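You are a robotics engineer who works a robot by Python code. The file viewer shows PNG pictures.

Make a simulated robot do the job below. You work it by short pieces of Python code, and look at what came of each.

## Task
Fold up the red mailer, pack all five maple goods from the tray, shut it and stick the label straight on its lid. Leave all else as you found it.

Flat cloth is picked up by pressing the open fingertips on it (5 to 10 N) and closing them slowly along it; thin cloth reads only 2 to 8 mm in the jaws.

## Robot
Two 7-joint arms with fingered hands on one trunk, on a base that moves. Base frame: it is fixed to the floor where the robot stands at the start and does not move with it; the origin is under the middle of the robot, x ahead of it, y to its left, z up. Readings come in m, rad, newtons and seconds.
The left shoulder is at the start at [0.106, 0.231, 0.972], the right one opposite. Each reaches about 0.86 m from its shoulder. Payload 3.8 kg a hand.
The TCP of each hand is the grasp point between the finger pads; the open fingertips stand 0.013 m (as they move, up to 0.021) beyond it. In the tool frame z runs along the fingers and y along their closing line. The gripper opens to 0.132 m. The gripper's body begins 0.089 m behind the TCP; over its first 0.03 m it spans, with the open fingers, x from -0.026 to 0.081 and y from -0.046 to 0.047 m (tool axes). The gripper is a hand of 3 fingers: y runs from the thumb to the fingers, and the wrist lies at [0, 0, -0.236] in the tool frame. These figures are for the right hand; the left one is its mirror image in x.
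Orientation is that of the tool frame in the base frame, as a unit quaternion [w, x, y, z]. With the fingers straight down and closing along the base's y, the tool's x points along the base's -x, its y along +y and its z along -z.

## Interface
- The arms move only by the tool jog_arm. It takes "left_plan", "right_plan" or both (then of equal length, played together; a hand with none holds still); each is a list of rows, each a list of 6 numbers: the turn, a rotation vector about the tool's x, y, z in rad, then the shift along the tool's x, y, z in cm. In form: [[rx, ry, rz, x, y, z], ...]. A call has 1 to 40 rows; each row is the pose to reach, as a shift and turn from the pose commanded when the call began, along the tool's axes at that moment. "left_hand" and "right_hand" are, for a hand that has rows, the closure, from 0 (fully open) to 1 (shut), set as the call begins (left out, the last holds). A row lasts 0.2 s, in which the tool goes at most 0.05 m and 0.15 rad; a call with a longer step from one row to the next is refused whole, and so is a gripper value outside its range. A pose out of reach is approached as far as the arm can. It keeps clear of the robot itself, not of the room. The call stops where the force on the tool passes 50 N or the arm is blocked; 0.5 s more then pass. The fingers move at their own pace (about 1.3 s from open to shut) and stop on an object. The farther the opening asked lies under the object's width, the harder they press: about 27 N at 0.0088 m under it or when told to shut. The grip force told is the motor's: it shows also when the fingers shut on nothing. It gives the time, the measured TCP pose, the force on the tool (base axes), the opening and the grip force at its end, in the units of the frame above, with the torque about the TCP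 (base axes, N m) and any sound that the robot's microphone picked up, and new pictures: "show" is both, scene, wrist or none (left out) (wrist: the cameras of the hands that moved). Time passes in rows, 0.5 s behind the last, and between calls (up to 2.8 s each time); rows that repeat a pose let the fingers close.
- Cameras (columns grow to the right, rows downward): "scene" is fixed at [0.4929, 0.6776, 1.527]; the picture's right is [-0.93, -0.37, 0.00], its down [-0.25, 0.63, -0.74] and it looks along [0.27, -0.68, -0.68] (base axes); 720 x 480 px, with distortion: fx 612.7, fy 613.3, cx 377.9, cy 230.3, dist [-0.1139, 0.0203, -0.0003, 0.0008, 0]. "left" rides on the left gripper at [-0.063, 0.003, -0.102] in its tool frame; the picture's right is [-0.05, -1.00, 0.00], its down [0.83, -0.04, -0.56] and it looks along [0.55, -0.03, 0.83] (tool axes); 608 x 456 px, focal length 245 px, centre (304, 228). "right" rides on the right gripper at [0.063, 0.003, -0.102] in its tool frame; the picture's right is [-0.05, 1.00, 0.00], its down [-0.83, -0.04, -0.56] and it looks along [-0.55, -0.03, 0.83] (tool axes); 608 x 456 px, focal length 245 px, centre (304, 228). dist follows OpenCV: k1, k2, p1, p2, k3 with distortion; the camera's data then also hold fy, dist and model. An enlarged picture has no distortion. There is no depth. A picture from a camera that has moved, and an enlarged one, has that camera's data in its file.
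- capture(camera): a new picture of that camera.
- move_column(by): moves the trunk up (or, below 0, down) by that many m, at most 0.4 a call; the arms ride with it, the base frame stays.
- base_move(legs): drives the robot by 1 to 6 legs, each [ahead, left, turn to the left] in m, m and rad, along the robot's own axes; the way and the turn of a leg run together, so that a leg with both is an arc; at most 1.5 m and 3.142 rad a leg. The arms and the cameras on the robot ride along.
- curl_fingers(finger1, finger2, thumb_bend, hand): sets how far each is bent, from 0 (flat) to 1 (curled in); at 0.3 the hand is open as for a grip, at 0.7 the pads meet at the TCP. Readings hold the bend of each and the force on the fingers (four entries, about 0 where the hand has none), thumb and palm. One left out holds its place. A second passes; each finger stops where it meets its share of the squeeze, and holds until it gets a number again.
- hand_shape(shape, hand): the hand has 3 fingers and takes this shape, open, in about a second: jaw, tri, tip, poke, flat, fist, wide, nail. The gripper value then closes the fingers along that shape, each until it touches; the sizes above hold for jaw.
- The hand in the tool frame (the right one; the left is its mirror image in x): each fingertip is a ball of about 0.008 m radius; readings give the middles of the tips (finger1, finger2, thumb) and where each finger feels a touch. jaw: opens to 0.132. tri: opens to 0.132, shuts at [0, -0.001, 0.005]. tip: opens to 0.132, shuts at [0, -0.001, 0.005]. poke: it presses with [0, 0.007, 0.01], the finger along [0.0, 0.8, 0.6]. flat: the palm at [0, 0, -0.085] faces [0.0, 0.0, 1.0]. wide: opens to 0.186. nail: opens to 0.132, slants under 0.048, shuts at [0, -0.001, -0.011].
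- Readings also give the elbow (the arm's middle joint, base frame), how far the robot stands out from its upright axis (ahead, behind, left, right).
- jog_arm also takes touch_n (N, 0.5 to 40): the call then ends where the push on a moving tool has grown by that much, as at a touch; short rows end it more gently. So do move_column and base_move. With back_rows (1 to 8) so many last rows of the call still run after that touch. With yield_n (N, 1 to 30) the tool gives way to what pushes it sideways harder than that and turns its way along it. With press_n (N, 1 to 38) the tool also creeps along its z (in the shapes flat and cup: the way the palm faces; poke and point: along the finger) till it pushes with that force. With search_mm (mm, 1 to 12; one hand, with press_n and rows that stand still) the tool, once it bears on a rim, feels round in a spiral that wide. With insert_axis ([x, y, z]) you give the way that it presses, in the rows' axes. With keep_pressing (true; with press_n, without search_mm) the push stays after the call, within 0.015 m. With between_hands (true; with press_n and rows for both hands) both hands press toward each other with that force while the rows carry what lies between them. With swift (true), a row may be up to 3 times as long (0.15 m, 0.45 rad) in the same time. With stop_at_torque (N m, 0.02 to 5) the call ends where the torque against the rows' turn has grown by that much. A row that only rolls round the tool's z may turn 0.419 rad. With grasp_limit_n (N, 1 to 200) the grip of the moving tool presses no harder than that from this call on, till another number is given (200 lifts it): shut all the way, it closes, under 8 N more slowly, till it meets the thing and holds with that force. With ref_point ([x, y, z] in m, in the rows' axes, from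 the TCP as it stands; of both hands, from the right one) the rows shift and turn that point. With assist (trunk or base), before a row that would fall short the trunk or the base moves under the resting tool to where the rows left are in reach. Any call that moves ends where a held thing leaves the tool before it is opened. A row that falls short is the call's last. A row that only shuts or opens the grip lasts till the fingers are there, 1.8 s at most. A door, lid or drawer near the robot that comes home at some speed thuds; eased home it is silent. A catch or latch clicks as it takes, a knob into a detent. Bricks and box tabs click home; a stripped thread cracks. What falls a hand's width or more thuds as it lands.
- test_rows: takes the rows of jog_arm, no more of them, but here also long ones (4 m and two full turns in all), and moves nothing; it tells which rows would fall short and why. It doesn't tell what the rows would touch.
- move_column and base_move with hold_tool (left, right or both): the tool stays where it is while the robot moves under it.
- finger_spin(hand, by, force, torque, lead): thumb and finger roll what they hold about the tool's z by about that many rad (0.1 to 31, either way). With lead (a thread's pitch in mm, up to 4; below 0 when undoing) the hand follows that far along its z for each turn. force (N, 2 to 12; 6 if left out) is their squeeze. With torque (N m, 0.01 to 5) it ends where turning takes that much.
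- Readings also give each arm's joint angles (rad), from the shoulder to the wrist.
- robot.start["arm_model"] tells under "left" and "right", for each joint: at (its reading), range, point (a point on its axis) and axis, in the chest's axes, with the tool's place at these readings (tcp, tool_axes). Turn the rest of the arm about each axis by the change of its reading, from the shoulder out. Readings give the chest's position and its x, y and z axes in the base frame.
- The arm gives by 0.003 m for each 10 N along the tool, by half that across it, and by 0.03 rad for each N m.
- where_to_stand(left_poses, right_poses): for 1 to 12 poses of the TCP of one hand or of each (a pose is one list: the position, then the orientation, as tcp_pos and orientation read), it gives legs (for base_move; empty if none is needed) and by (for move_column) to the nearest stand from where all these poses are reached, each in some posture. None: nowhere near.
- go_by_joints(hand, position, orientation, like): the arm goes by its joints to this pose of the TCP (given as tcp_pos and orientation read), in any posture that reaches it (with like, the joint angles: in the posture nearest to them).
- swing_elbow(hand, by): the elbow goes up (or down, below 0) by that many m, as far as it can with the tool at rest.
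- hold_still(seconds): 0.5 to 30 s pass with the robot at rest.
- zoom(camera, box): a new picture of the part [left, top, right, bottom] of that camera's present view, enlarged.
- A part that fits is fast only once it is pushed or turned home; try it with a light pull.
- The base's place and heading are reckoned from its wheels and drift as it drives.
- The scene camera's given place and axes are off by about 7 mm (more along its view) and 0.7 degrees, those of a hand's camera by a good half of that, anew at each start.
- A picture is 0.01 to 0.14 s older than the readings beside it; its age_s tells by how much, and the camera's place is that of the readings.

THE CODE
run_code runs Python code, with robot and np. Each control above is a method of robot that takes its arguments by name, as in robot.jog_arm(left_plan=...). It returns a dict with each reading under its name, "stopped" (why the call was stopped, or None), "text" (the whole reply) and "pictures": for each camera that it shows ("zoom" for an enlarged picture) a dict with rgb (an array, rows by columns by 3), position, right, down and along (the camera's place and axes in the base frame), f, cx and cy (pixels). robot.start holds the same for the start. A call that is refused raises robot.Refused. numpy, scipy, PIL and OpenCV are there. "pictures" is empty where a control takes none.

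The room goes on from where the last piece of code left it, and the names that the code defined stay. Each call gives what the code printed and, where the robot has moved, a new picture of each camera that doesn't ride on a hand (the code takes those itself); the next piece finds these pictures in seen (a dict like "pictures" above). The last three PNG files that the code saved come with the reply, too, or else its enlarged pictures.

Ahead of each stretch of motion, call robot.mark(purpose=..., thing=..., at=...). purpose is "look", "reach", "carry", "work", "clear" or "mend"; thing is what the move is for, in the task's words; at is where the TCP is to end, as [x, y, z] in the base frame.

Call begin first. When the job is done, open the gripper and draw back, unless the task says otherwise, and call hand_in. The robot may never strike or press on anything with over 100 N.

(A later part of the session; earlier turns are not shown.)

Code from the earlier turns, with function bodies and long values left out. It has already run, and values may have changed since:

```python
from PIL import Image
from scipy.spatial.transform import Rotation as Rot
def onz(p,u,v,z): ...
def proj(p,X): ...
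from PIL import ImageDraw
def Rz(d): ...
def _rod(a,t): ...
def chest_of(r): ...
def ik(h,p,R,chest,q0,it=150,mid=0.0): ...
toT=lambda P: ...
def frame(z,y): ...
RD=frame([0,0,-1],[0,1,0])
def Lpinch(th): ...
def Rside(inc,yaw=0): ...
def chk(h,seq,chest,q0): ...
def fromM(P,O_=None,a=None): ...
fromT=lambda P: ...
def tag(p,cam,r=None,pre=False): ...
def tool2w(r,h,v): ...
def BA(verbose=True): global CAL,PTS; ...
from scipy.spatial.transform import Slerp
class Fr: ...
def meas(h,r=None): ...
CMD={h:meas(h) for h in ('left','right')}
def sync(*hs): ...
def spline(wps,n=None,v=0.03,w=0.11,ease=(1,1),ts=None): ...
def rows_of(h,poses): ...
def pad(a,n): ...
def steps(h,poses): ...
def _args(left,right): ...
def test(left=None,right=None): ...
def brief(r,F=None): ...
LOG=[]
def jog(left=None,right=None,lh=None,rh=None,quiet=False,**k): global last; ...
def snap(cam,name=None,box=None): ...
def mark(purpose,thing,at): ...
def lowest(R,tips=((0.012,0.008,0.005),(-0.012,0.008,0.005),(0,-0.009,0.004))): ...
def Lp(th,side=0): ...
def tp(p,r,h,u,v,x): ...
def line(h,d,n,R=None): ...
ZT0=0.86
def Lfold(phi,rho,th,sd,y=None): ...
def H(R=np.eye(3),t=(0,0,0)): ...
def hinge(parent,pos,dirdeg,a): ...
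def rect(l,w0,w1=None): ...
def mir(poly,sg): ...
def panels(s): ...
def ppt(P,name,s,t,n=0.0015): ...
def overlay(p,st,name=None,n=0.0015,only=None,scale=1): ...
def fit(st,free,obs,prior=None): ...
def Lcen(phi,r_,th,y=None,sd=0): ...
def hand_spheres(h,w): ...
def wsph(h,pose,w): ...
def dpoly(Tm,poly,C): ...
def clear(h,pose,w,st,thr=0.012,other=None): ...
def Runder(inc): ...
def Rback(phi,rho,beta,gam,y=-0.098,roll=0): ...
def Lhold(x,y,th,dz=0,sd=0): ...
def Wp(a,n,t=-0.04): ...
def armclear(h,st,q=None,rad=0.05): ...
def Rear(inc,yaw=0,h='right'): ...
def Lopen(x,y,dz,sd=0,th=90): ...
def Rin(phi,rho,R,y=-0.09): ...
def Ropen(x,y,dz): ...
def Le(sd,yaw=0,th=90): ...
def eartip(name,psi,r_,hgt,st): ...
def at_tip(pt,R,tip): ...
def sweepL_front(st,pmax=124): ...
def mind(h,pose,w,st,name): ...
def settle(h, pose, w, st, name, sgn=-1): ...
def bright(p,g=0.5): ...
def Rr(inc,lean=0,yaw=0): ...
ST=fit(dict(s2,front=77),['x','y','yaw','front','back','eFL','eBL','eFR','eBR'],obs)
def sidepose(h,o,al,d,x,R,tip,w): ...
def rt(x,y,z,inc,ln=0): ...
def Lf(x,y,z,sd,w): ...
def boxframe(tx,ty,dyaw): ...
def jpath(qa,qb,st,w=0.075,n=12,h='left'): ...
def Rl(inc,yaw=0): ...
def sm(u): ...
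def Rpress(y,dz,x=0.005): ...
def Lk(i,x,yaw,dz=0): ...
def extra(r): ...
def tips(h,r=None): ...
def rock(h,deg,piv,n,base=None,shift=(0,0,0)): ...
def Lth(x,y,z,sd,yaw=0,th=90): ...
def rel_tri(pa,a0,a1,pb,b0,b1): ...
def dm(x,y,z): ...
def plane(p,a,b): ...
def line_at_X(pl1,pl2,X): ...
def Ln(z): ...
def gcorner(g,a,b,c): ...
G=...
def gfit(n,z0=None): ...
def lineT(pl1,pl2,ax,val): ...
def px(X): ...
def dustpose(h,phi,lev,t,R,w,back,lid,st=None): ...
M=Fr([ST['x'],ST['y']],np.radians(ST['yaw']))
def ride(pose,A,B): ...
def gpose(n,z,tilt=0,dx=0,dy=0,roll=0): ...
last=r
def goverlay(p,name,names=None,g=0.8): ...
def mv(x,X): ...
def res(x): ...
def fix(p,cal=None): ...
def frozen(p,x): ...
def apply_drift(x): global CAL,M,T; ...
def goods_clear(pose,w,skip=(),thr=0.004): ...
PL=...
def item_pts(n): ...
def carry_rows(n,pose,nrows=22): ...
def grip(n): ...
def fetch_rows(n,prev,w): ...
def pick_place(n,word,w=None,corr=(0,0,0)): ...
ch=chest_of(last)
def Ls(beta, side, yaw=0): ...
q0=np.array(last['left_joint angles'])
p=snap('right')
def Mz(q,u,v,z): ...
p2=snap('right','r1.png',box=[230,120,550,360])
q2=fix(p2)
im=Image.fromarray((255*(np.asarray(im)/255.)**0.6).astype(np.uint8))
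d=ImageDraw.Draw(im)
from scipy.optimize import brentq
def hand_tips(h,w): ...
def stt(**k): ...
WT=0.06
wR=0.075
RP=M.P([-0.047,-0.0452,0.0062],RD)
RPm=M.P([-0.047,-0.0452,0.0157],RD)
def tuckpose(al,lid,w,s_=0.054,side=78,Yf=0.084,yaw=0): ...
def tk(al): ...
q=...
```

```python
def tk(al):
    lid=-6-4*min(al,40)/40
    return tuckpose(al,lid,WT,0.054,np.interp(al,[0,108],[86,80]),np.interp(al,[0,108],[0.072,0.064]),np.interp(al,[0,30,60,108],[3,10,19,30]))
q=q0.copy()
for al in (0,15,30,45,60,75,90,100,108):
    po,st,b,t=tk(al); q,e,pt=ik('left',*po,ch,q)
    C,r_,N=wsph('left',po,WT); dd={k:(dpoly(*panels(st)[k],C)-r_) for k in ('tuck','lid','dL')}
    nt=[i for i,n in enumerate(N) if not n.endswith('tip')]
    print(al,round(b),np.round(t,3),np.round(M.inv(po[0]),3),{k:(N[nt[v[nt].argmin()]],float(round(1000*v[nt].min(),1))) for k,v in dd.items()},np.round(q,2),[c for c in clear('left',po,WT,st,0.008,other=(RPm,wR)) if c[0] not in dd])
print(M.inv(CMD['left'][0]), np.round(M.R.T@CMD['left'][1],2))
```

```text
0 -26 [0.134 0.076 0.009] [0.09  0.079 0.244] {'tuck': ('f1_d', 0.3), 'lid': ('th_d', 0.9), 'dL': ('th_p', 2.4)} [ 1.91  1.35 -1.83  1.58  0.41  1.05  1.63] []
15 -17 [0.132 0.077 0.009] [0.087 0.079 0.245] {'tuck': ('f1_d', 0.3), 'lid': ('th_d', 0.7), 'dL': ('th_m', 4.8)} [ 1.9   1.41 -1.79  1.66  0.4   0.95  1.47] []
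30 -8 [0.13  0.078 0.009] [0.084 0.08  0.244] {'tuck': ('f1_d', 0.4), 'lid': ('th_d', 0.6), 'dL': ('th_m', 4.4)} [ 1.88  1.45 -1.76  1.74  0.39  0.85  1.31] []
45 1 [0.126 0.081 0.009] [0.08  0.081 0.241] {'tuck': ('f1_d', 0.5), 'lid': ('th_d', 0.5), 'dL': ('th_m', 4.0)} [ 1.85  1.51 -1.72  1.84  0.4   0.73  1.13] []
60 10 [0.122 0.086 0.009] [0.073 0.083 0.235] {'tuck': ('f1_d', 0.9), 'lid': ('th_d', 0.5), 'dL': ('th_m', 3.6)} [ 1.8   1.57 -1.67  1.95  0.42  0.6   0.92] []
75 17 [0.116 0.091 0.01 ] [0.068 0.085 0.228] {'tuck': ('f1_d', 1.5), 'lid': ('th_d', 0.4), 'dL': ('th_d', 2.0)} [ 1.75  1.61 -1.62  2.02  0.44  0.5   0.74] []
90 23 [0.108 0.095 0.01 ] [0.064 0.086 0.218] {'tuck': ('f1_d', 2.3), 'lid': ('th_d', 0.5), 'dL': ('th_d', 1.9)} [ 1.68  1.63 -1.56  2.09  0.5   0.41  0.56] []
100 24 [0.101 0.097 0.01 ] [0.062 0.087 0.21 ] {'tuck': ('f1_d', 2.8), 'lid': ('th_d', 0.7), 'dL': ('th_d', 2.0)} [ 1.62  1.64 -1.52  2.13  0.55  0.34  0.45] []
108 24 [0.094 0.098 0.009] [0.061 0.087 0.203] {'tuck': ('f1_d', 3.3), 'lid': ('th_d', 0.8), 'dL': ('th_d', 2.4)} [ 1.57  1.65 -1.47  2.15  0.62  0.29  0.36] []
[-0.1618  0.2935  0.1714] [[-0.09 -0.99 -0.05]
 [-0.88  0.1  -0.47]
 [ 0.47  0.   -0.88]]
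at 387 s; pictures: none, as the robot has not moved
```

```python
p0,st0,b0,_=tk(0)
Rpre=M.R@Ls(b0-15,86,3)
ctr=p0[0]+p0[1]@np.array([-0.006,0,0.005])*0   # TCP of first contact
pre=(p0[0]-Rpre[:,2]*0.062+dm(0,0,0.0),Rpre)
pL,RL=CMD['left']
Rs=Slerp([0,1],Rot.from_matrix([RL,Rpre]))
wps=[(pL,RL),(M.p([-0.07,0.262,0.222]),Rs([0.45]).as_matrix()[0]),(M.p([0.055,0.215,0.252]),Rs([0.88]).as_matrix()[0]),pre]
rowsL=spline(wps,n=22,ts=[8,7.5,3.5])
pR,RR=CMD['right']; a=M.P([-0.036,-0.043,0.039],RD); b=M.P([-0.047,-0.0452,0.027],RD)
rowsR=[(pR,RR)]*2+spline([(pR,RR),a,b,RPm],n=6,ts=[1.3,1.2,1.0])+spline([RPm,RP],n=3,ease=(0,1))
print(steps('left',rowsL),steps('right',rowsR))
print([(i,c) for i,x in enumerate(rowsL) for c in clear('left',x,0.1 if i<2 else WT,ST,0.012)])
print([(i,c) for i,x in enumerate(rowsR) for c in clear('right',x,wR,ST,0.003) if c[0] not in('base','table')])
t=robot.test_rows(**_args(rowsL,rowsR))['text']; print(t)
```

```text
(np.float64(0.020383045650690344), 0.14892458334570965) (np.float64(0.010087899867753835), 0.03749584956545806)
[]
[]
every row is in reach
left fingertips at the last pose, as now bent (base frame): [[0.822, 0.056, 1.16], [0.838, 0.064, 1.144], [0.757, 0.036, 1.064]]
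right fingertips at the last pose, as now bent (base frame): [[0.711, -0.149, 0.862], [0.734, -0.141, 0.862], [0.741, -0.193, 0.863]]
at 387 s; pictures: scene
```

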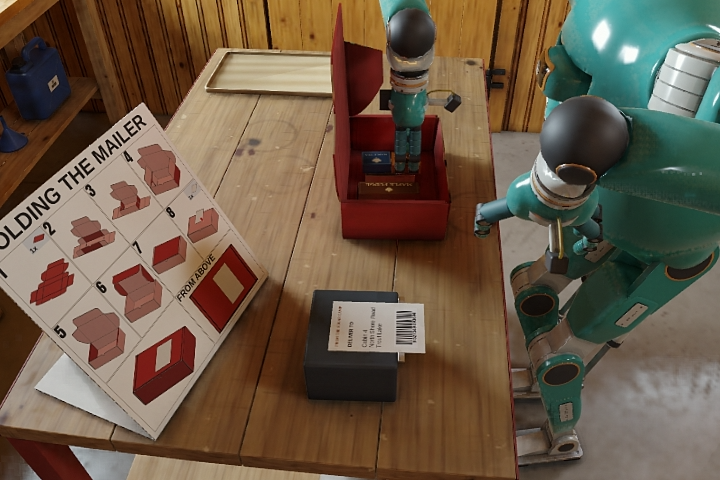

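```python
mark('reach','mailer tuck flap (right hand holds the mailer)',pre[0])
r=jog(rowsL,rowsR,lh=1-WT/0.132,rh=1-wR/0.132)
print(r['right_finger forces'],tips('right'),tips('left'))
p=snap('left'); overlay(p,ST,'l1.png',only=['lid','tuck','dL','dR'])
snap('right','r1.png')
p=snap('scene',box=[260,0,520,260]); overlay(p,ST,'s1.png',only=['lid','tuck','dL','oL'])
```

```text
t 392.6 stopped: None []
  left at [0.088  0.1418 0.2483] z [ 0.05 -1.   -0.07] off cmd mm [ 1.4  0.6 -0.2] F [ 0.1 -0.5 -0.3] T [0.03 0.01 0.01] w 0.0598 g 0.0 q [ 1.9   1.41 -1.87  1.46  0.38  1.24  1.92]
  right at [-0.0471 -0.0423  0.0162] z [ 0.    0.01 -1.  ] off cmd mm [-0.1  2.9 10. ] F [-1.3 -1.3 22.4] T [0.19 0.05 0.02] w 0.074 g 0.1 q [ 1.69  0.63 -1.28  1.95  1.46 -1.55  0.15]
  >> ["left joints allow a turn about the tool's z of: [5.934, -1.222]", "right joints allow a turn about the tool's z of: [2.967, -3.142]", 'stops so far: 1']
[6.2, 11.8, 0.0, 0.0, 15.8, 0.0] [[-0.0587, 0.004, 0.0122], [-0.035, 0.003, 0.0118], [-0.0475, -0.0888, 0.0114]] [[0.1045, 0.1341, 0.2837], [0.122, 0.1366, 0.2684], [0.0626, 0.1378, 0.2187]]
at 393 s; pictures: scene, l1.png, r1.png, s1.png
```

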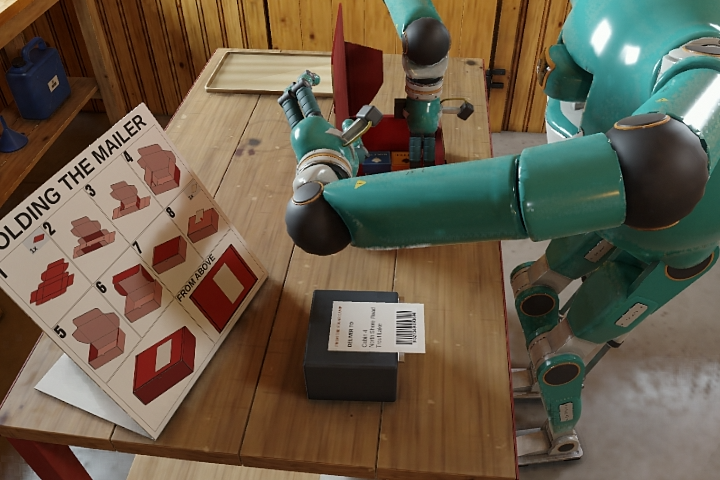

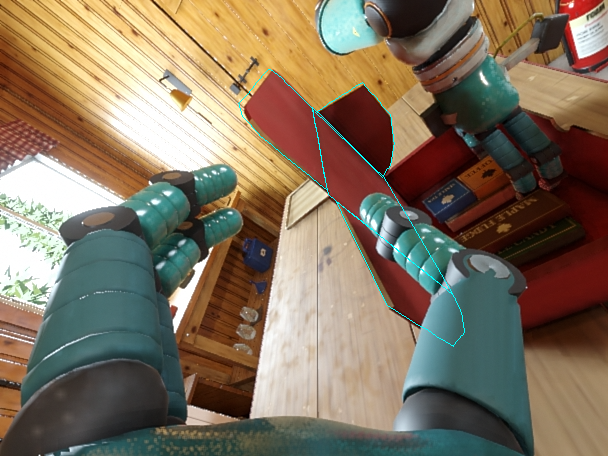

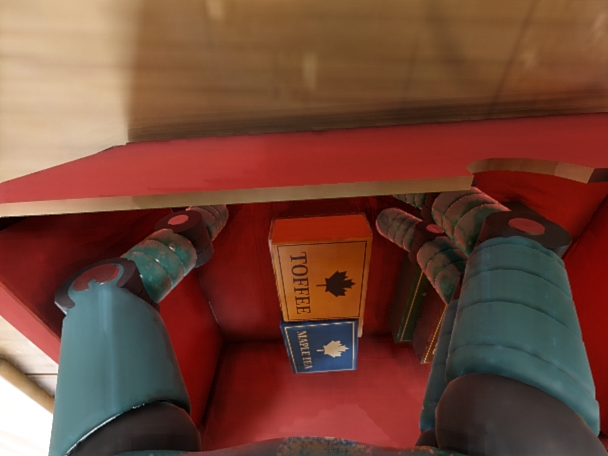

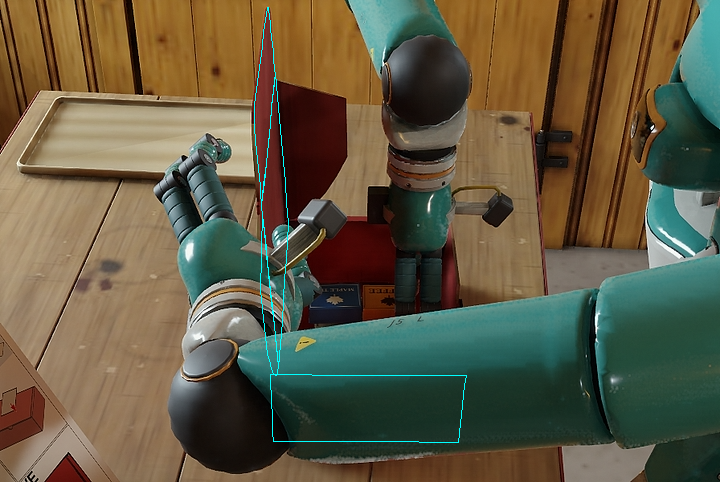

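```python
als=[0,8,17,27,37,47,56,65,73,81,88,94,99,103,106,107.5]
fold=[tk(a)[0] for a in als]
mid=(p0[0]-Rpre[:,2]*0.012,M.R@Ls(b0-10,86,3))
rows=spline([CMD['left'],mid,fold[0]],n=5,ts=[3,1.6],ease=(1,0))+fold[1:]+[fold[-1]]
print(steps('left',rows)); print([(i,c) for i,x in enumerate(rows[:5]) for c in clear('left',x,WT,ST,0.004)])
t=robot.test_rows(**_args(rows,None))['text']; print(t[:40])
if t.startswith('every') and steps('left',rows)[1]<0.15:
    mark('work','mailer tuck flap',rows[-1][0])
    r=jog(rows,None); print(r['left_finger forces'],r.get('left_touch'),tips('left'))
    s1=tk(107.5)[1]
    p=snap('left'); overlay(p,s1,'l1.png',only=['lid','tuck','dL','dR'])
    p=snap('scene',box=[260,0,520,260]); overlay(p,s1,'s1.png',only=['lid','tuck','dL','dR','oL'])
```

```text
(np.float64(0.01830476059804157), 0.12435005130285018)
[(3, ('lid', 'th_tip', 4)), (4, ('lid', 'th_tip', 0)), (4, ('dL', 'th_p', 2)), (4, ('tuck', 'f1_tip', 0))]
every row is in reach
left fingertips at
t 397.3 stopped: None []
  left at [0.0605 0.0881 0.2056] z [ 0.49 -0.86 -0.17] off cmd mm [-0.7  0.9  2.1] F [-3.   1.1  5. ] T [-0.12  0.18  0.03] w 0.0608 g 0.1 q [ 1.54  1.64 -1.45  2.14  0.58  0.3   0.4 ]
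  right at [-0.0469 -0.0419  0.0162] z [ 0.    0.01 -1.  ] off cmd mm [ 0.1  3.3 10. ] F [ 0.9 -0.4 20.8] T [ 0.23 -0.04  0.01] w 0.0743 g 0.4 q [ 1.68  0.63 -1.28  1.94  1.46 -1.55  0.15]
  >> ["left joints allow a turn about the tool's z of: [5.061, -3.142]", 'stops so far: 1']
[3.5, 0.0, 0.0, 0.0, 3.6, 0.0] [[-0.0144, 0.0324, 0.0059], None, [0.0048, -0.0448, 0.0138]] [[0.0386, 0.0651, 0.2303], [0.058, 0.0731, 0.2424], [0.0778, 0.0999, 0.1712]]
at 397 s; pictures: scene, l1.png, s1.png
```

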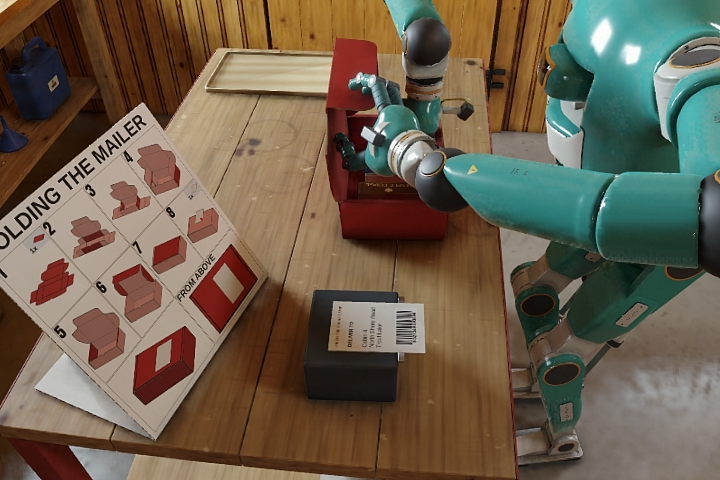

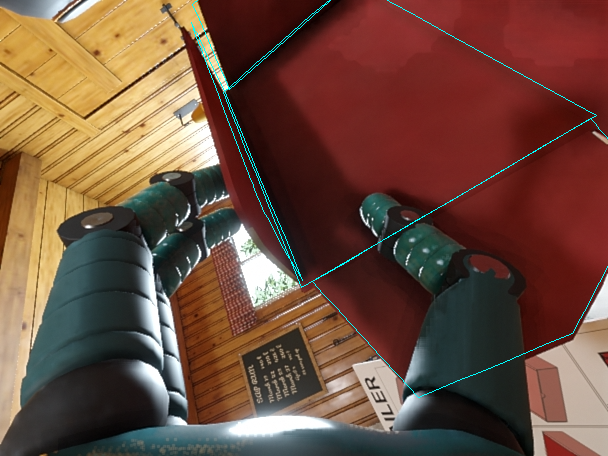

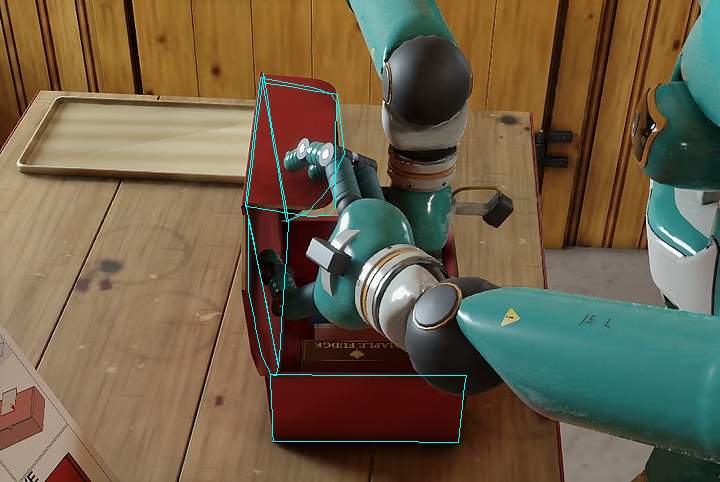

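```python
def flappose(phi,lid,lev,t,yaw,side=45,w=WT,off=0.0):
    st=stt(dL=phi,lid=lid,tuck=63); Tm=panels(st)['dL'][0]; th=hand_tips('left',w)[2]
    pt=(Tm@np.array([lev,-t,-0.0095-off,1]))[:3]
    return at_tip(pt,Rz(yaw)@Lp(90,side),th),st
def fl(phi):
    return flappose(phi,np.interp(phi,[0,25,85,131],[-9,-1,-1,-13]),np.interp(phi,[0,131],[0.048,0.045]),np.interp(phi,[0,80,131],[0.066,0.066,0.071]),np.interp(phi,[0,30,131],[0,2,40]))
q=np.array(last['left_joint angles'])
for ph in (0,12,25,45,65,85,105,120,131):
    po,st=fl(ph); q,e,pt=ik('left',*po,ch,q)
    C,r_,N=wsph('left',po,WT); dd={k:(dpoly(*panels(st)[k],C)-r_) for k in ('tuck','lid','dL')}
    nt=[i for i,n in enumerate(N) if not n.endswith('tip')]
    print(ph,np.round(M.inv(po[0]+po[1]@hand_tips('left',WT)[2]),3),{k:(N[nt[v[nt].argmin()]],float(round(1000*v[nt].min(),1))) for k,v in dd.items()},np.round(q,2),[c for c in clear('left',po,WT,st,0.012,other=(meas('right'),wR)) if c[0] not in dd])
```

```text
0 [0.092 0.16  0.141] {'tuck': ('th_m', 89.8), 'lid': ('th_d', 44.0), 'dL': ('th_d', 1.8)} [ 1.91  1.48 -1.69  1.67 -0.52  1.07  0.17] []
12 [0.078 0.161 0.142] {'tuck': ('th_m', 89.4), 'lid': ('th_d', 43.7), 'dL': ('th_d', 2.7)} [ 1.92  1.53 -1.7   1.74 -0.53  1.04  0.2 ] []
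25 [0.062 0.159 0.141] {'tuck': ('th_m', 88.3), 'lid': ('th_d', 42.6), 'dL': ('th_d', 3.4)} [ 1.93  1.58 -1.7   1.82 -0.55  1.    0.23] []
45 [0.047 0.152 0.141] {'tuck': ('box', 82.1), 'lid': ('th_d', 40.8), 'dL': ('th_d', 3.8)} [ 1.95  1.65 -1.73  1.97 -0.61  0.87  0.38] []
65 [0.035 0.141 0.141] {'tuck': ('box', 71.3), 'lid': ('th_d', 39.1), 'dL': ('th_d', 3.9)} [ 2.    1.7  -1.77  2.12 -0.74  0.71  0.61] []
85 [0.028 0.126 0.141] {'tuck': ('box', 58.3), 'lid': ('th_d', 37.5), 'dL': ('th_d', 3.8)} [ 2.07  1.71 -1.82  2.25 -0.96  0.57  0.95] []
105 [0.033 0.11  0.147] {'tuck': ('box', 52.6), 'lid': ('th_d', 35.9), 'dL': ('th_d', 3.6)} [ 2.16  1.66 -1.88  2.33 -1.26  0.49  1.4 ] []
120 [0.041 0.098 0.151] {'tuck': ('box', 51.7), 'lid': ('th_d', 34.2), 'dL': ('th_d', 3.4)} [ 2.23  1.6  -1.92  2.36 -1.54  0.47  1.78] []
131 [0.048 0.09  0.153] {'tuck': ('box', 51.3), 'lid': ('th_d', 31.1), 'dL': ('th_d', 3.3)} [ 2.24  1.54 -1.92  2.37 -1.73  0.48  2.06] []
at 397 s; pictures: none, as the robot has not moved
```

```python
pL,RL=CMD['left']; stA=stt(lid=-10,tuck=63)
ex=tk(111.5)[0]
f0=flappose(0,-9,0.048,0.066,0,off=0.012)[0]
Rs=Slerp([0,1],Rot.from_matrix([RL,f0[1]])); rr=lambda u: Rs([u]).as_matrix()[0]
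wps=[ex,(pL+dm(-0.006,0.028,0.022),rr(0.0)),(pL+dm(-0.016,0.07,0.024),rr(0.15)),(M.p([0.043,0.205,0.205]),rr(0.55)),(M.p([0.068,0.213,0.175]),rr(0.9)),(f0[0]-f0[1][:,2]*0.035+dm(0.003,0,0),f0[1]),f0]
rowsA=[ex]+spline(wps,n=17,ts=[2.2,2,3.4,2.6,1.6,1.8],ease=(1,1))
phs=[0,10,22,35,48,61,74,86,97,107,116,123,128,131]
rowsB=[fl(a)[0] for a in phs]
rows=rowsA+rowsB+[rowsB[-1]]
print(len(rows),steps('left',rows))
for i,x in enumerate(rowsA):
    c=clear('left',x,WT,stA,0.008)
    if c: print(i,c,np.round(M.inv(x[0]+x[1]@hand_tips('left',WT)[0]),3))
t=robot.test_rows(**_args(rows,None))['text']; print(t[:40])
```

```text
33 (np.float64(0.022728178116679005), 0.19018360274238896)
0 [('lid', 'th_tip', 0), ('dL', 'th_d', 2), ('tuck', 'f2_m', 0)] [0.04  0.064 0.224]
1 [('lid', 'th_tip', 1), ('dL', 'th_d', 3), ('tuck', 'f2_m', -5)] [0.039 0.067 0.23 ]
2 [('lid', 'th_tip', 4), ('dL', 'th_d', 4), ('tuck', 'f2_d', -10)] [0.038 0.074 0.239]
3 [('lid', 'th_tip', 8), ('dL', 'th_tip', 7), ('tuck', 'f2_tip', -6)] [0.036 0.084 0.248]
4 [('tuck', 'f2_tip', -4)] [0.03 0.1  0.25]
every row is in reach
left fingertips at
at 397 s; pictures: scene
```

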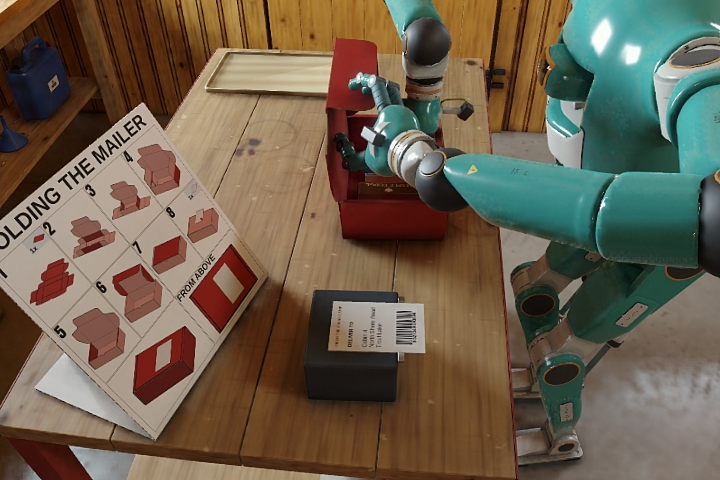

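```python
wps=[ex,(pL+dm(-0.002,0.016,0.024),rr(0.0)),(pL+dm(-0.010,0.06,0.033),rr(0.14)),(M.p([0.043,0.205,0.21]),rr(0.55)),(M.p([0.068,0.213,0.175]),rr(0.86)),(f0[0]-f0[1][:,2]*0.035+dm(0.003,0,0),f0[1]),f0]
rowsA=[ex]+spline(wps,n=19,ts=[2.2,2,4.2,3.2,1.7,1.6],ease=(1,1))
rows=rowsA+rowsB+[rowsB[-1]]
print(len(rows),steps('left',rows))
bad=[(i,c) for i,x in enumerate(rowsA) for c in clear('left',x,WT,stA,0.008) if i>5]; print(bad)
t=robot.test_rows(**_args(rows,None))['text']; print(t[:40])
if t.startswith('every') and steps('left',rows)[1]<0.15 and not bad:
    mark('work','mailer left dust flap',rows[-1][0])
    r=jog(rows,None); print(r['left_finger forces'],r.get('left_touch'),tips('left'))
    s1=fl(131)[1]
    p=snap('left'); overlay(p,s1,'l1.png',only=['lid','tuck','dL','dR'])
    p=snap('right'); overlay(p,s1,'r1.png',only=['lid','tuck','dL','dR'])
    p=snap('scene',box=[260,0,520,260]); overlay(p,s1,'s1.png',only=['lid','tuck','dL','dR','oL'])
```

```text
35 (np.float64(0.023121194711545886), 0.13519344055667995)
[]
every row is in reach
left fingertips at
t 404.5 stopped: None []
  left at [0.0166 0.0704 0.1581] z [ 0.46 -0.54 -0.71] off cmd mm [-0.7  2.2  2.1] F [-1.9  2.9  1. ] T [ 0.02 -0.03  0.16] w 0.059 g 0.0 q [ 2.15  1.56 -1.8   2.37 -1.7   0.53  2.03]
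  right at [-0.0459 -0.0423  0.0173] z [ 0.    0.01 -1.  ] off cmd mm [ 1.1  2.9 11.1] F [-0.8 -0.4 20.5] T [0.22 0.02 0.  ] w 0.0747 g 0.4 q [ 1.69  0.63 -1.28  1.95  1.46 -1.55  0.16]
  >> ["left joints allow a turn about the tool's z of: [5.061, -0.873]", 'stops so far: 1']
[0.0, 0.0, 0.0, 0.1, 3.5, 0.0] [None, None, [0.0045, -0.0424, 0.014]] [[-0.0159, 0.0499, 0.1461], [-0.0042, 0.0368, 0.1628], [0.0467, 0.0924, 0.155]]
at 405 s; pictures: scene, l1.png, r1.png, s1.png
```

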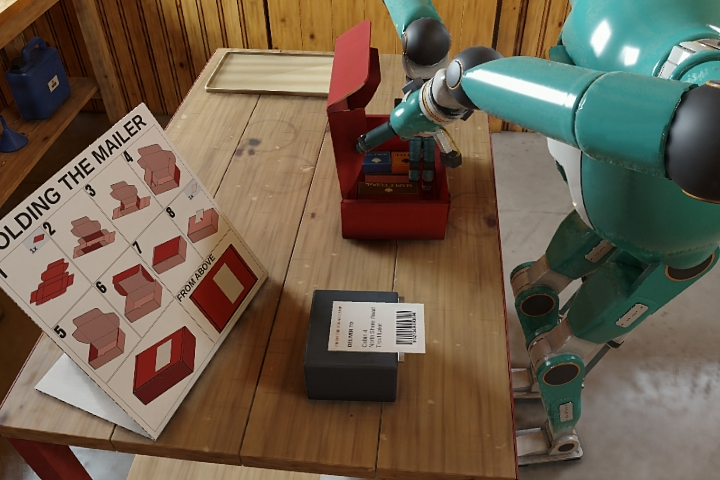

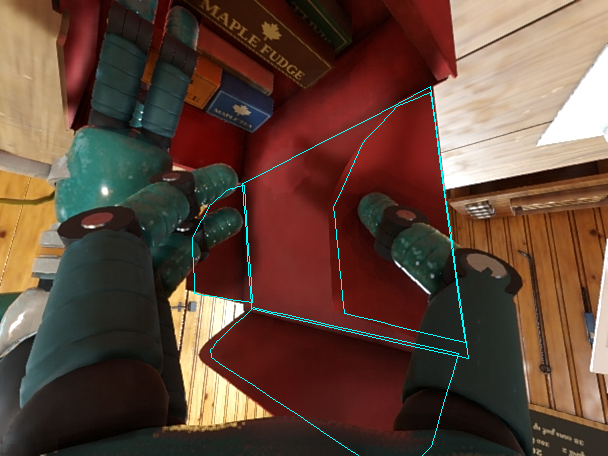

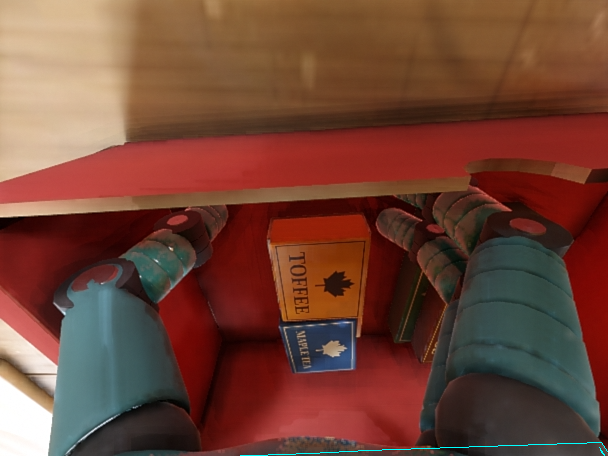

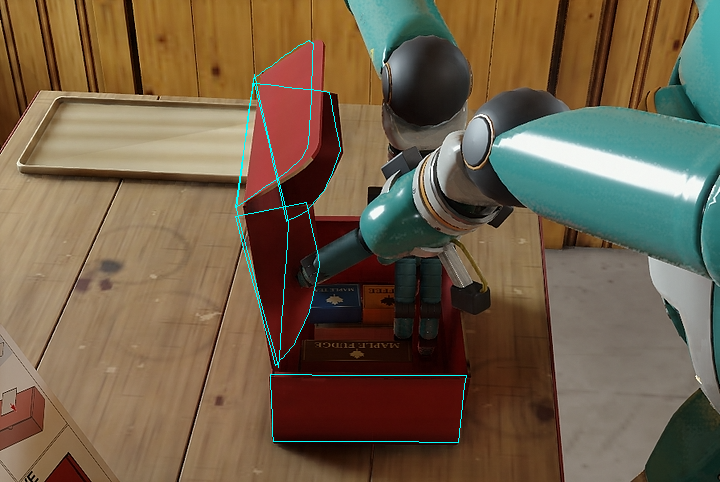

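```python
pl=snap('left'); ps=snap('scene',box=[310,10,430,130]); 
s2=stt(dL=130,lid=-9.5,tuck=66)
overlay(ps,s2,'s1.png',only=['lid','tuck','dL','dR'])
im=Image.fromarray((255*(np.asarray(ps['rgb'])/255.)**0.6).astype(np.uint8)); im.save('s2.png')
pz=snap('left',box=[160,60,500,400]); a=np.asarray(pz['rgb'])/255.; pz2=dict(pz); pz2['rgb']=(255*np.clip(a*1.6,0,1)**0.6).astype(np.uint8); overlay(pz2,s2,'l1.png',only=['lid','tuck','dL','dR'])
print(np.asarray(ps['rgb']).shape,np.asarray(pz['rgb']).shape)
```

```text
(482, 720, 3) (456, 608, 3)
at 405 s; pictures: s1.png, s2.png, l1.png
```

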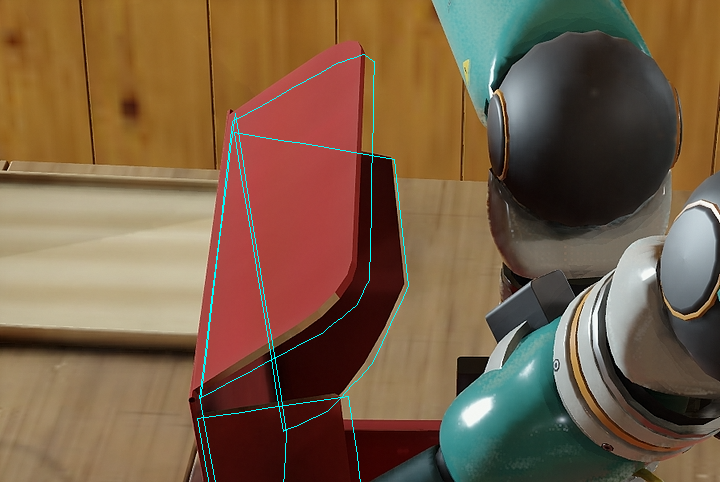

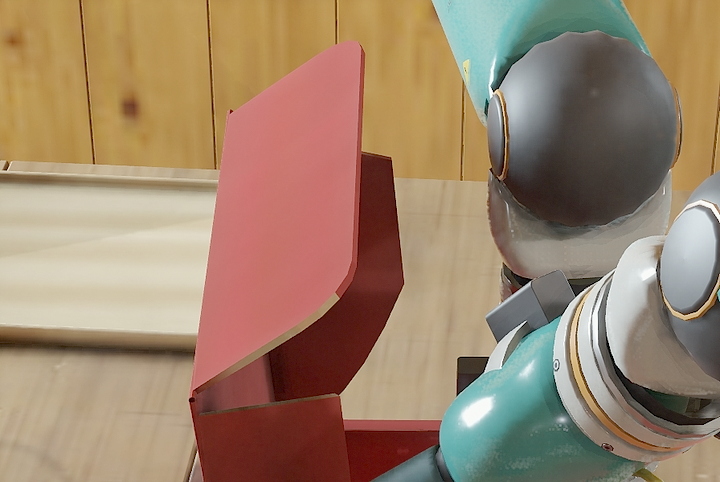

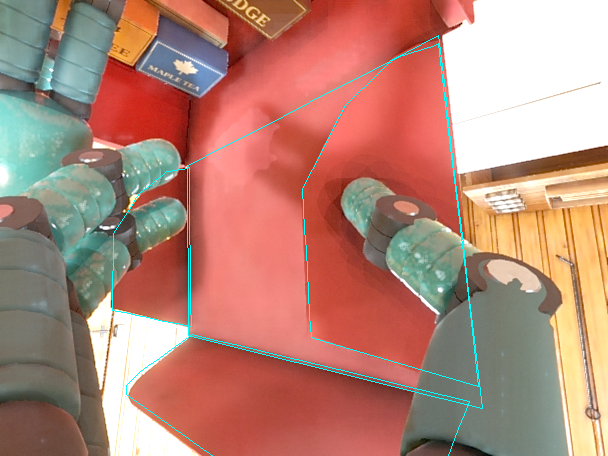

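```python
ST.update(lid=-10.0,tuck=62.0,dL=90.0)
def Rv(h,beta,mu):
    b=np.radians(beta); m=np.radians(mu); y=np.array([-np.sin(b),0,np.cos(b)])
    z=np.cos(m)*np.array([0,1.0 if h=='right' else -1.0,0])+np.sin(m)*np.array([-np.cos(b),0,-np.sin(b)])
    return frame(z,y)
WA=0.125
def Apose(th_,t,mu,gap,YA=-0.075,al=62,off=0.0):
    st=stt(lid=th_-ST['back']+90,tuck=al); P=panels(st); f1,f2,tb=hand_tips('right',WA)
    Pc=ppt(P,'lid',t,YA,-0.0095-off); Bk=P['back'][0]; n=P['lid'][0][:3,2]
    def pose(b):
        R=M.R@Rv('right',b,mu); f=f1 if (R@f1)@n>(R@f2)@n else f2
        return Pc-R@f,R
    def g(b):
        p,R=pose(b); return -((p+R@tb-Bk[:3,3])@Bk[:3,2])-0.0095-gap
    b=brentq(g,-30,89); p,R=pose(b)
    return (p,R),st,b,M.inv(p+R@tb)
def Ap(th_,**k): return Apose(th_,np.interp(th_,[-7,58,90],[0.135,0.118,0.117]),np.interp(th_,[-7,58,90],[14,38,45]),np.interp(th_,[-7,35,58,70,80],[0.012,0.008,0.0,0.0,0.004]),**k)
ch=chest_of(last); q=np.array(last['right_joint angles'])
for th_ in (-7,10,25,40,58,69,80,90):
    po,st,b,tb=Ap(th_,al=62 if th_<60 else 100); q,e,pt=ik('right',*po,ch,q)
    C,r_,N=wsph('right',po,WA); dd={k:(dpoly(*panels(st)[k],C)-r_) for k in ('lid','back','dR','oR','sR')}
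    nt=[i for i,n in enumerate(N) if not n.endswith('tip')]
    print(th_,round(b),np.round(tb,3),{k:(N[nt[v[nt].argmin()]],float(round(1000*v[nt].min(),1))) for k,v in dd.items()},np.round(q,2),round(e,4),np.round(M.inv(pt[3]),2),[c for c in clear('right',po,WA,None,0.02)])
def Bpose(th_,al,s_,beta=113,mu=58,YB=-0.025,off=0.0):
    st=stt(lid=th_-ST['back']+90,tuck=al); P=panels(st); f1,f2,tb=hand_tips('left',WT)
    R=M.R@Rv('left',beta,mu); n=P['tuck'][0][:3,2]; f=f1 if (R@f1)@n>(R@f2)@n else f2
    Pc=ppt(P,'tuck',s_,YB,-0.0095-off)
    return (Pc-R@f,R),st
q=np.array(last['left_joint angles'])
for th_,al,s_ in ((58,62,0.056),(58,80,0.051),(58,95,0.046),(58,106,0.042),(64,106,0.042),(69,105,0.041)):
    po,st=Bpose(th_,al,s_); q,e,pt=ik('left',*po,ch,q)
    print(th_,al,np.round(M.inv(po[0]),3),np.round(q,2),round(e,4),np.round(M.inv(pt[3]),2),clear('left',po,WT,st,0.02,other=(Ap(th_)[0],WA)))
```

```text
-7 -6 [ 0.098 -0.073  0.067] {'lid': ('f1_d', 1.1), 'back': ('th_d', 13.1), 'dR': ('f1_m', 8.3), 'oR': ('th_m', 18.5), 'sR': ('th_m', 21.2)} [ 1.08  0.71 -0.54  1.25  2.5  -1.28 -1.36] 0.0 [-0.11 -0.44  0.12] []
10 9 [ 0.096 -0.071  0.069] {'lid': ('f1_d', 1.7), 'back': ('th_d', 11.8), 'dR': ('f1_m', 11.5), 'oR': ('th_m', 19.5), 'sR': ('th_m', 21.7)} [ 1.12  0.71 -0.54  1.26  2.43 -1.38 -1.56] 0.0001 [-0.1  -0.43  0.12] []
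25 22 [ 0.095 -0.07   0.068] {'lid': ('f1_d', 2.2), 'back': ('th_d', 10.6), 'dR': ('f1_m', 14.2), 'oR': ('th_m', 20.3), 'sR': ('th_m', 22.0)} [ 1.14  0.72 -0.54  1.31  2.35 -1.43 -1.7 ] 0.0001 [-0.09 -0.43  0.13] []
40 34 [ 0.092 -0.069  0.065] {'lid': ('f1_d', 2.7), 'back': ('th_d', 7.9), 'dR': ('f1_m', 16.8), 'oR': ('th_m', 19.2), 'sR': ('th_m', 20.4)} [ 1.17  0.74 -0.56  1.38  2.25 -1.45 -1.82] 0.0001 [-0.09 -0.44  0.14] []
58 44 [ 0.086 -0.068  0.053] {'lid': ('f1_d', 3.0), 'back': ('th_d', 1.6), 'dR': ('th_m', 14.9), 'oR': ('th_m', 12.8), 'sR': ('th_m', 14.0)} [ 1.19  0.76 -0.6   1.46  2.14 -1.46 -1.9 ] 0.0001 [-0.09 -0.44  0.15] []
69 52 [ 0.087 -0.068  0.048] {'lid': ('f1_d', 3.1), 'back': ('th_d', 1.3), 'dR': ('th_m', 12.9), 'oR': ('th_m', 10.7), 'sR': ('th_m', 11.2)} [ 1.18  0.78 -0.62  1.54  2.06 -1.43 -1.94] 0.0 [-0.09 -0.45  0.15] []
80 62 [ 0.091 -0.067  0.048] {'lid': ('f1_d', 3.3), 'back': ('th_d', 4.8), 'dR': ('th_m', 12.9), 'oR': ('th_m', 11.8), 'sR': ('th_m', 11.6)} [ 1.17  0.82 -0.63  1.65  1.95 -1.37 -1.98] 0.0 [-0.09 -0.46  0.15] []
90 66 [ 0.091 -0.067  0.037] {'lid': ('f1_d', 3.2), 'back': ('th_d', 4.6), 'dR': ('th_p', 8.1), 'oR': ('th_p', 5.1), 'sR': ('th_p', 5.3)} [ 1.17  0.82 -0.66  1.69  1.88 -1.35 -2.  ] 0.0 [-0.1  -0.46  0.15] []
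58 62 [-0.077 -0.033  0.162] [ 2.96  0.96 -2.48  2.5  -2.47  0.14  2.57] 0.0055 [-0.23  0.27  0.57] [('lid', 'th_tip', 12), ('tuck', 'f1_tip', 0)]
58 80 [-0.065 -0.033  0.151] [ 2.87  0.98 -2.44  2.5  -2.51  0.21  2.56] 0.0 [-0.21  0.28  0.56] [('lid', 'th_tip', 8), ('tuck', 'f1_tip', 0), ('HAND', 'th_tip', 'f2_tip', 19)]
58 95 [-0.053 -0.033  0.145] [ 2.83  0.97 -2.44  2.46 -2.52  0.2   2.55] 0.0 [-0.21  0.28  0.55] [('lid', 'th_tip', 10), ('tuck', 'f1_tip', 0), ('HAND', 'th_tip', 'f2_tip', 12)]
58 106 [-0.045 -0.033  0.144] [ 2.83  0.96 -2.45  2.43 -2.52  0.18  2.54] 0.0001 [-0.2   0.28  0.55] [('lid', 'th_tip', 14), ('tuck', 'f1_tip', 0), ('HAND', 'th_tip', 'f2_tip', 10)]
64 106 [-0.049 -0.033  0.128] [ 2.74  0.97 -2.4   2.45 -2.56  0.25  2.54] 0.0 [-0.19  0.28  0.54] [('lid', 'th_tip', 9), ('tuck', 'f1_tip', 0), ('HAND', 'th_tip', 'f2_tip', 11)]
69 105 [-0.051 -0.033  0.116] [ 2.67  0.98 -2.37  2.46 -2.59  0.3   2.55] 0.0 [-0.18  0.29  0.52] [('front', 'f1_tip', 9), ('lid', 'th_tip', 6), ('tuck', 'f1_tip', 0), ('HAND', 'th_tip', 'f2_tip', 13)]
at 405 s; pictures: none, as the robot has not moved
```

```python
pz=snap('scene','z1.png',box=[295,280,445,410])
pz2=snap('scene','z2.png',box=[375,295,445,375])
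```

```text
at 405 s; pictures: z1.png, z2.png
```

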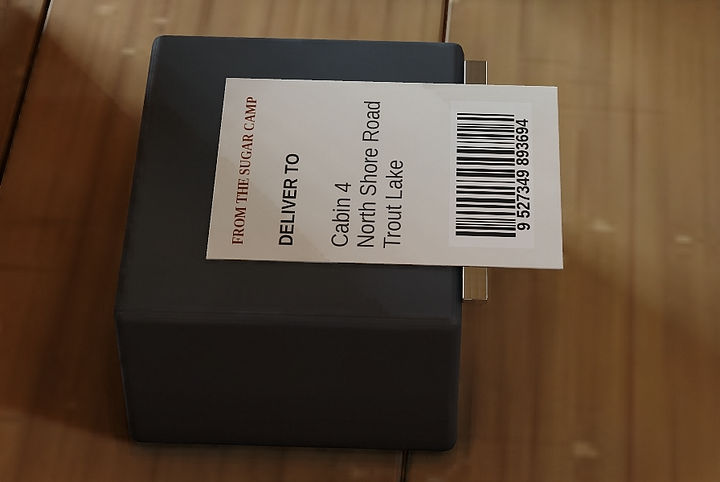

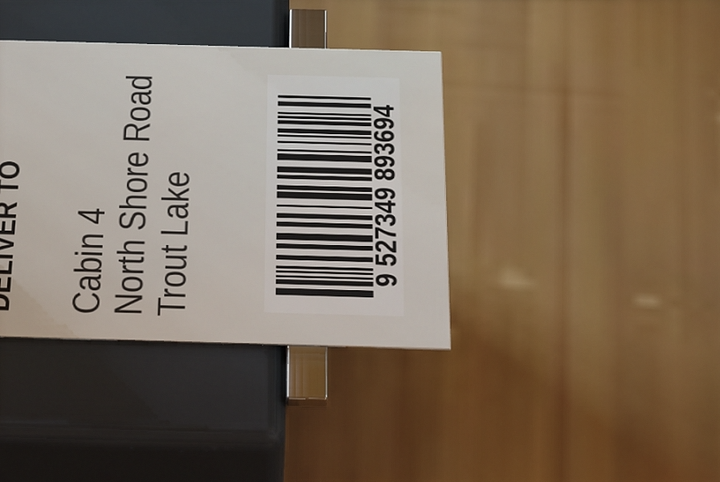

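```python
BB=dict(beta=111,mu=86,YB=-0.008)
q=np.array(last['left_joint angles'])
for th_,al,s_,off in ((58,62,0.056,0.03),(58,62,0.056,0),(58,80,0.051,0),(58,95,0.046,0),(58,106,0.042,0),(64,106,0.042,0),(69,105,0.041,0)):
    po,st=Bpose(th_,al,s_,off=off,**BB); q,e,pt=ik('left',*po,ch,q)
    print(th_,al,np.round(M.inv(po[0]),3),np.round(q,2),round(e,4),np.round(M.inv(pt[3]),2),clear('left',po,WT,st,0.02,other=(Ap(th_)[0],WA)))
    print('   ',robot.test_rows(left_plan=rows_of('left',[po]))['text'].split('\n')[0])
```

```text
58 62 [-0.09  -0.02   0.183] [ 2.56  0.95 -1.65  2.39 -1.41  1.15  1.87] 0.0 [-0.16  0.27  0.51] []
    left hand would fall short: row 1 (row 1: the arm would meet the other arm; short by 0.025 m and 0.175 rad; the last pose is in reach with the trunk moved by -0.05 m; with assist the robot looks for a place from which the rows are in reach)
58 62 [-0.075 -0.02   0.157] [ 2.5   0.92 -1.71  2.38 -1.51  1.12  1.9 ] 0.0 [-0.14  0.27  0.5 ] [('lid', 'th_tip', 7), ('tuck', 'f1_tip', 0)]
    left hand would fall short: row 1 (row 1: the arm would meet the other arm; short by 0.016 m and 0.122 rad; the last pose is in reach with the trunk moved by -0.1 m; with assist the robot looks for a place from which the rows are in reach)
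58 80 [-0.063 -0.02   0.145] [ 2.47  0.91 -1.73  2.35 -1.56  1.11  1.89] 0.0 [-0.14  0.27  0.49] [('lid', 'th_tip', 3), ('tuck', 'f1_tip', 0)]
    left hand would fall short: row 1 (row 1: the arm would meet the other arm; short by 0.018 m and 0.157 rad; the last pose is in reach with the trunk moved by -0.1 m; with assist the robot looks for a place from which the rows are in reach)
58 95 [-0.051 -0.02   0.14 ] [ 2.45  0.9  -1.75  2.32 -1.57  1.1   1.86] 0.0 [-0.13  0.27  0.49] [('lid', 'th_tip', 5), ('tuck', 'f1_tip', 0)]
    left hand would fall short: row 1 (row 1: the arm would meet the other arm; short by 0.02 m and 0.175 rad; the last pose is in reach with the trunk moved by -0.1 m; with assist the robot looks for a place from which the rows are in reach)
58 106 [-0.042 -0.02   0.139] [ 2.44  0.9  -1.75  2.3  -1.58  1.09  1.83] 0.0 [-0.13  0.27  0.48] [('lid', 'th_tip', 9), ('tuck', 'f1_tip', 0), ('HAND', 'th_d', 'f2_tip', 25)]
    left hand would fall short: row 1 (row 1: the arm would meet the other arm; short by 0.022 m and 0.192 rad; the last pose is in reach with the trunk moved by -0.1 m; with assist the robot looks for a place from which the rows are in reach)
64 106 [-0.046 -0.02   0.123] [ 2.42  0.88 -1.78  2.32 -1.63  1.08  1.89] 0.0 [-0.13  0.26  0.48] [('lid', 'th_tip', 4), ('tuck', 'f1_tip', 0), ('HAND', 'th_d', 'f2_tip', 25)]
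    left hand would fall short: row 1 (row 1: the arm would meet the other arm; short by 0.022 m and 0.192 rad; the last pose is in reach with the trunk moved by -0.1 m; with assist the robot looks for a place from which the rows are in reach)
69 105 [-0.048 -0.02   0.11 ] [ 2.4   0.86 -1.79  2.33 -1.68  1.07  1.93] 0.0 [-0.12  0.26  0.47] [('front', 'f1_tip', 9), ('lid', 'th_tip', 0), ('tuck', 'f1_tip', 0)]
    left hand would fall short: row 1 (row 1: the arm would meet the other arm; short by 0.022 m and 0.175 rad; the last pose is in reach with the trunk moved by -0.1 m; with assist the robot looks for a place from which the rows are in reach)
at 405 s; pictures: scene
```

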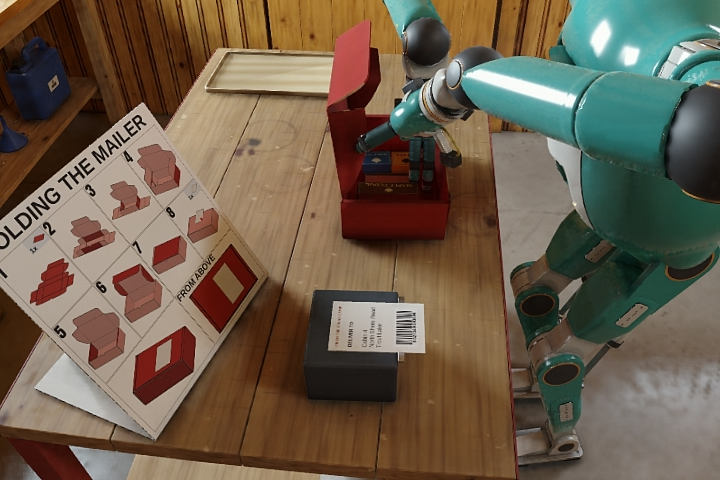

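```python
BB=dict(beta=117,mu=84,YB=-0.010)
pL,RL=CMD['left']; RW=M.R@Rv('left',108,66)
Rs=Slerp([0,1],Rot.from_matrix([RL,RW])); rr=lambda u: Rs([u]).as_matrix()[0]
waitL=(M.p([-0.065,0.195,0.185]),RW)
rowsL=spline([(pL,RL),(pL+dm(-0.014,0.024,0.0),RL),(pL+dm(-0.026,0.062,0.004),rr(0.2)),waitL],n=13,ts=[2.5,2.2,5])
pR,RR=CMD['right']; RA=Ap(-7)[0][1]
Rs2=Slerp([0,1],Rot.from_matrix([RR,RA])); r2=lambda u: Rs2([u]).as_matrix()[0]
pauseR=(M.p([-0.058,-0.135,0.128]),r2(0.3))
rowsR=[(pR,RR)]*4+spline([(pR,RR),(M.p([-0.047,-0.0445,0.05]),RR),(M.p([-0.05,-0.052,0.10]),r2(0.02)),(M.p([-0.056,-0.09,0.124]),r2(0.14)),pauseR],n=10,ts=[2.4,2,1.8,1.8])
n=max(len(rowsL),len(rowsR)); A_,B_=pad(rowsL,n),pad(rowsR,n)
print(steps('left',rowsL),steps('right',rowsR))
bad=[(i,c) for i in range(5,n) for c in clear('left',A_[i],WT,ST,0.006,other=(B_[i],wR))]+[(i,c) for i in range(5,n) for c in clear('right',B_[i],wR,ST,0.002) if c[0] not in('base','table')]; print(bad)
t=robot.test_rows(**_args(rowsL,rowsR))['text']; print(t[:200])
if t.startswith('every') and steps('left',rowsL)[1]<0.15 and not bad:
    mark('reach','mailer lid',Ap(-7)[0][0])
    r=jog(rowsL,rowsR)
    pl=snap('left'); overlay(pl,ST,'l1.png',only=['lid','tuck','dL','dR','sL','front'])
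    pr=snap('right'); overlay(pr,ST,'r1.png',only=['lid','tuck','dL','dR','sR','front'])
    ps=snap('scene',box=[260,0,520,260]); overlay(ps,ST,'s1.png',only=['lid','tuck','dL','dR','oL'])
```

```text
(np.float64(0.017423047327131482), 0.11481897091073602) (np.float64(0.027063115007366547), 0.1275965381383734)
[]
every row is in reach
left fingertips at the last pose, as now bent (base frame): [[0.597, 0.047, 1.025], [0.602, 0.025, 1.034], [0.667, 0.061, 1.054]]
right fingertips at the last pose, as now bent (
t 408.4 stopped: None []
  left at [-0.0643  0.1954  0.1853] z [ 0.28 -0.41 -0.87] off cmd mm [0.7 0.4 0.3] F [0.  0.6 0. ] T [0.04 0.01 0.01] w 0.06 g 0.1 q [ 2.2   1.97 -1.66  2.37 -1.11  1.04  0.66]
  right at [-0.0578 -0.1338  0.1304] z [-0.09  0.45 -0.89] off cmd mm [0.2 1.2 2.4] F [-0.8  0.1  0.4] T [0.   0.04 0.02] w 0.0746 g 0.1 q [ 1.43  1.21 -0.81  2.25  1.84 -1.32 -0.19]
  >> ["left joints allow a turn about the tool's z of: [3.665, -2.269]", "right joints allow a turn about the tool's z of: [3.316, -2.793]", 'stops so far: 1']
at 408 s; pictures: scene, l1.png, r1.png, s1.png
```

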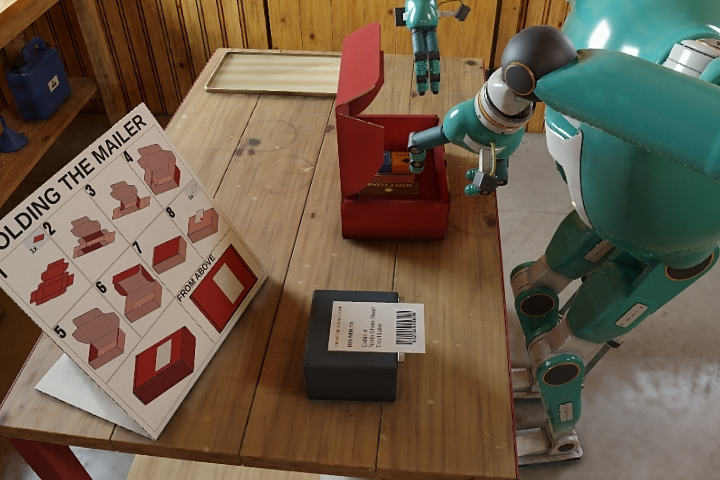

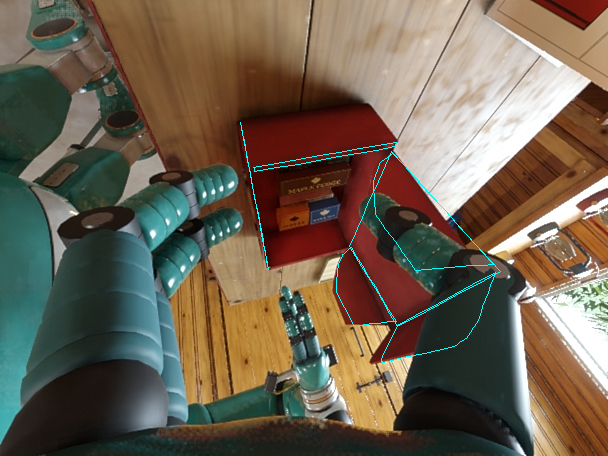

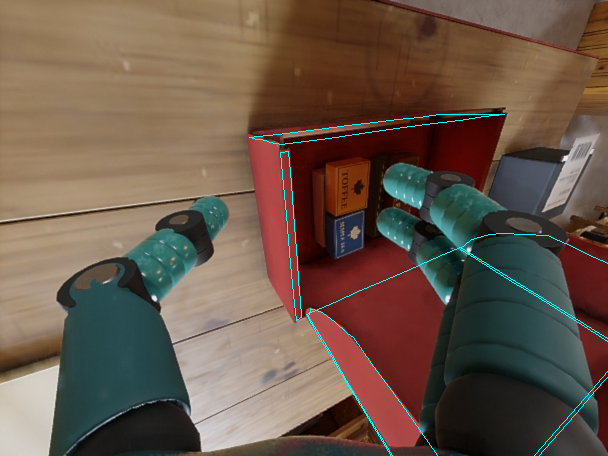

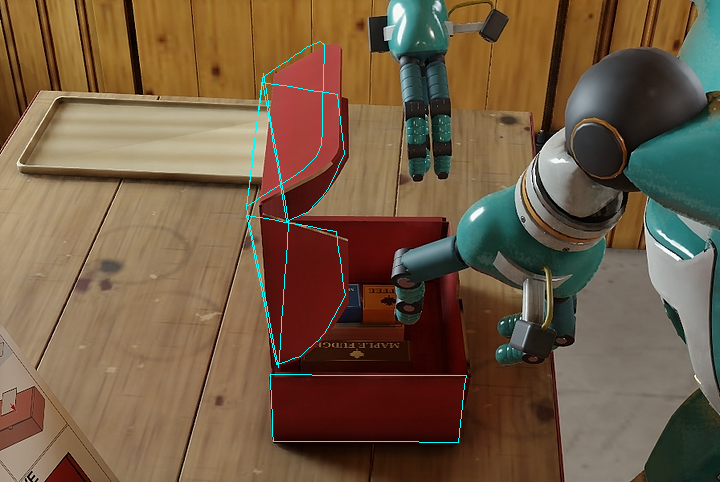

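```python
ST.update(lid=-5.0)
def br(p,g=0.6,k=1.0):
    p2=dict(p); p2['rgb']=(255*np.clip(np.asarray(p['rgb'])/255.*k,0,1)**g).astype(np.uint8); return p2
zr=snap('right',box=[270,280,470,450]); overlay(br(zr),ST,'r1.png',only=['lid','dR','sR','back'])
zs=snap('scene',box=[315,70,435,205]); overlay(br(zs),ST,'s1.png',only=['lid','tuck','dL','dR','sL'])
zl=snap('left',box=[310,230,480,380]); overlay(br(zl),ST,'l1.png',only=['lid','tuck','dL','dR','sR'])
```

```text
at 408 s; pictures: r1.png, s1.png, l1.png
```

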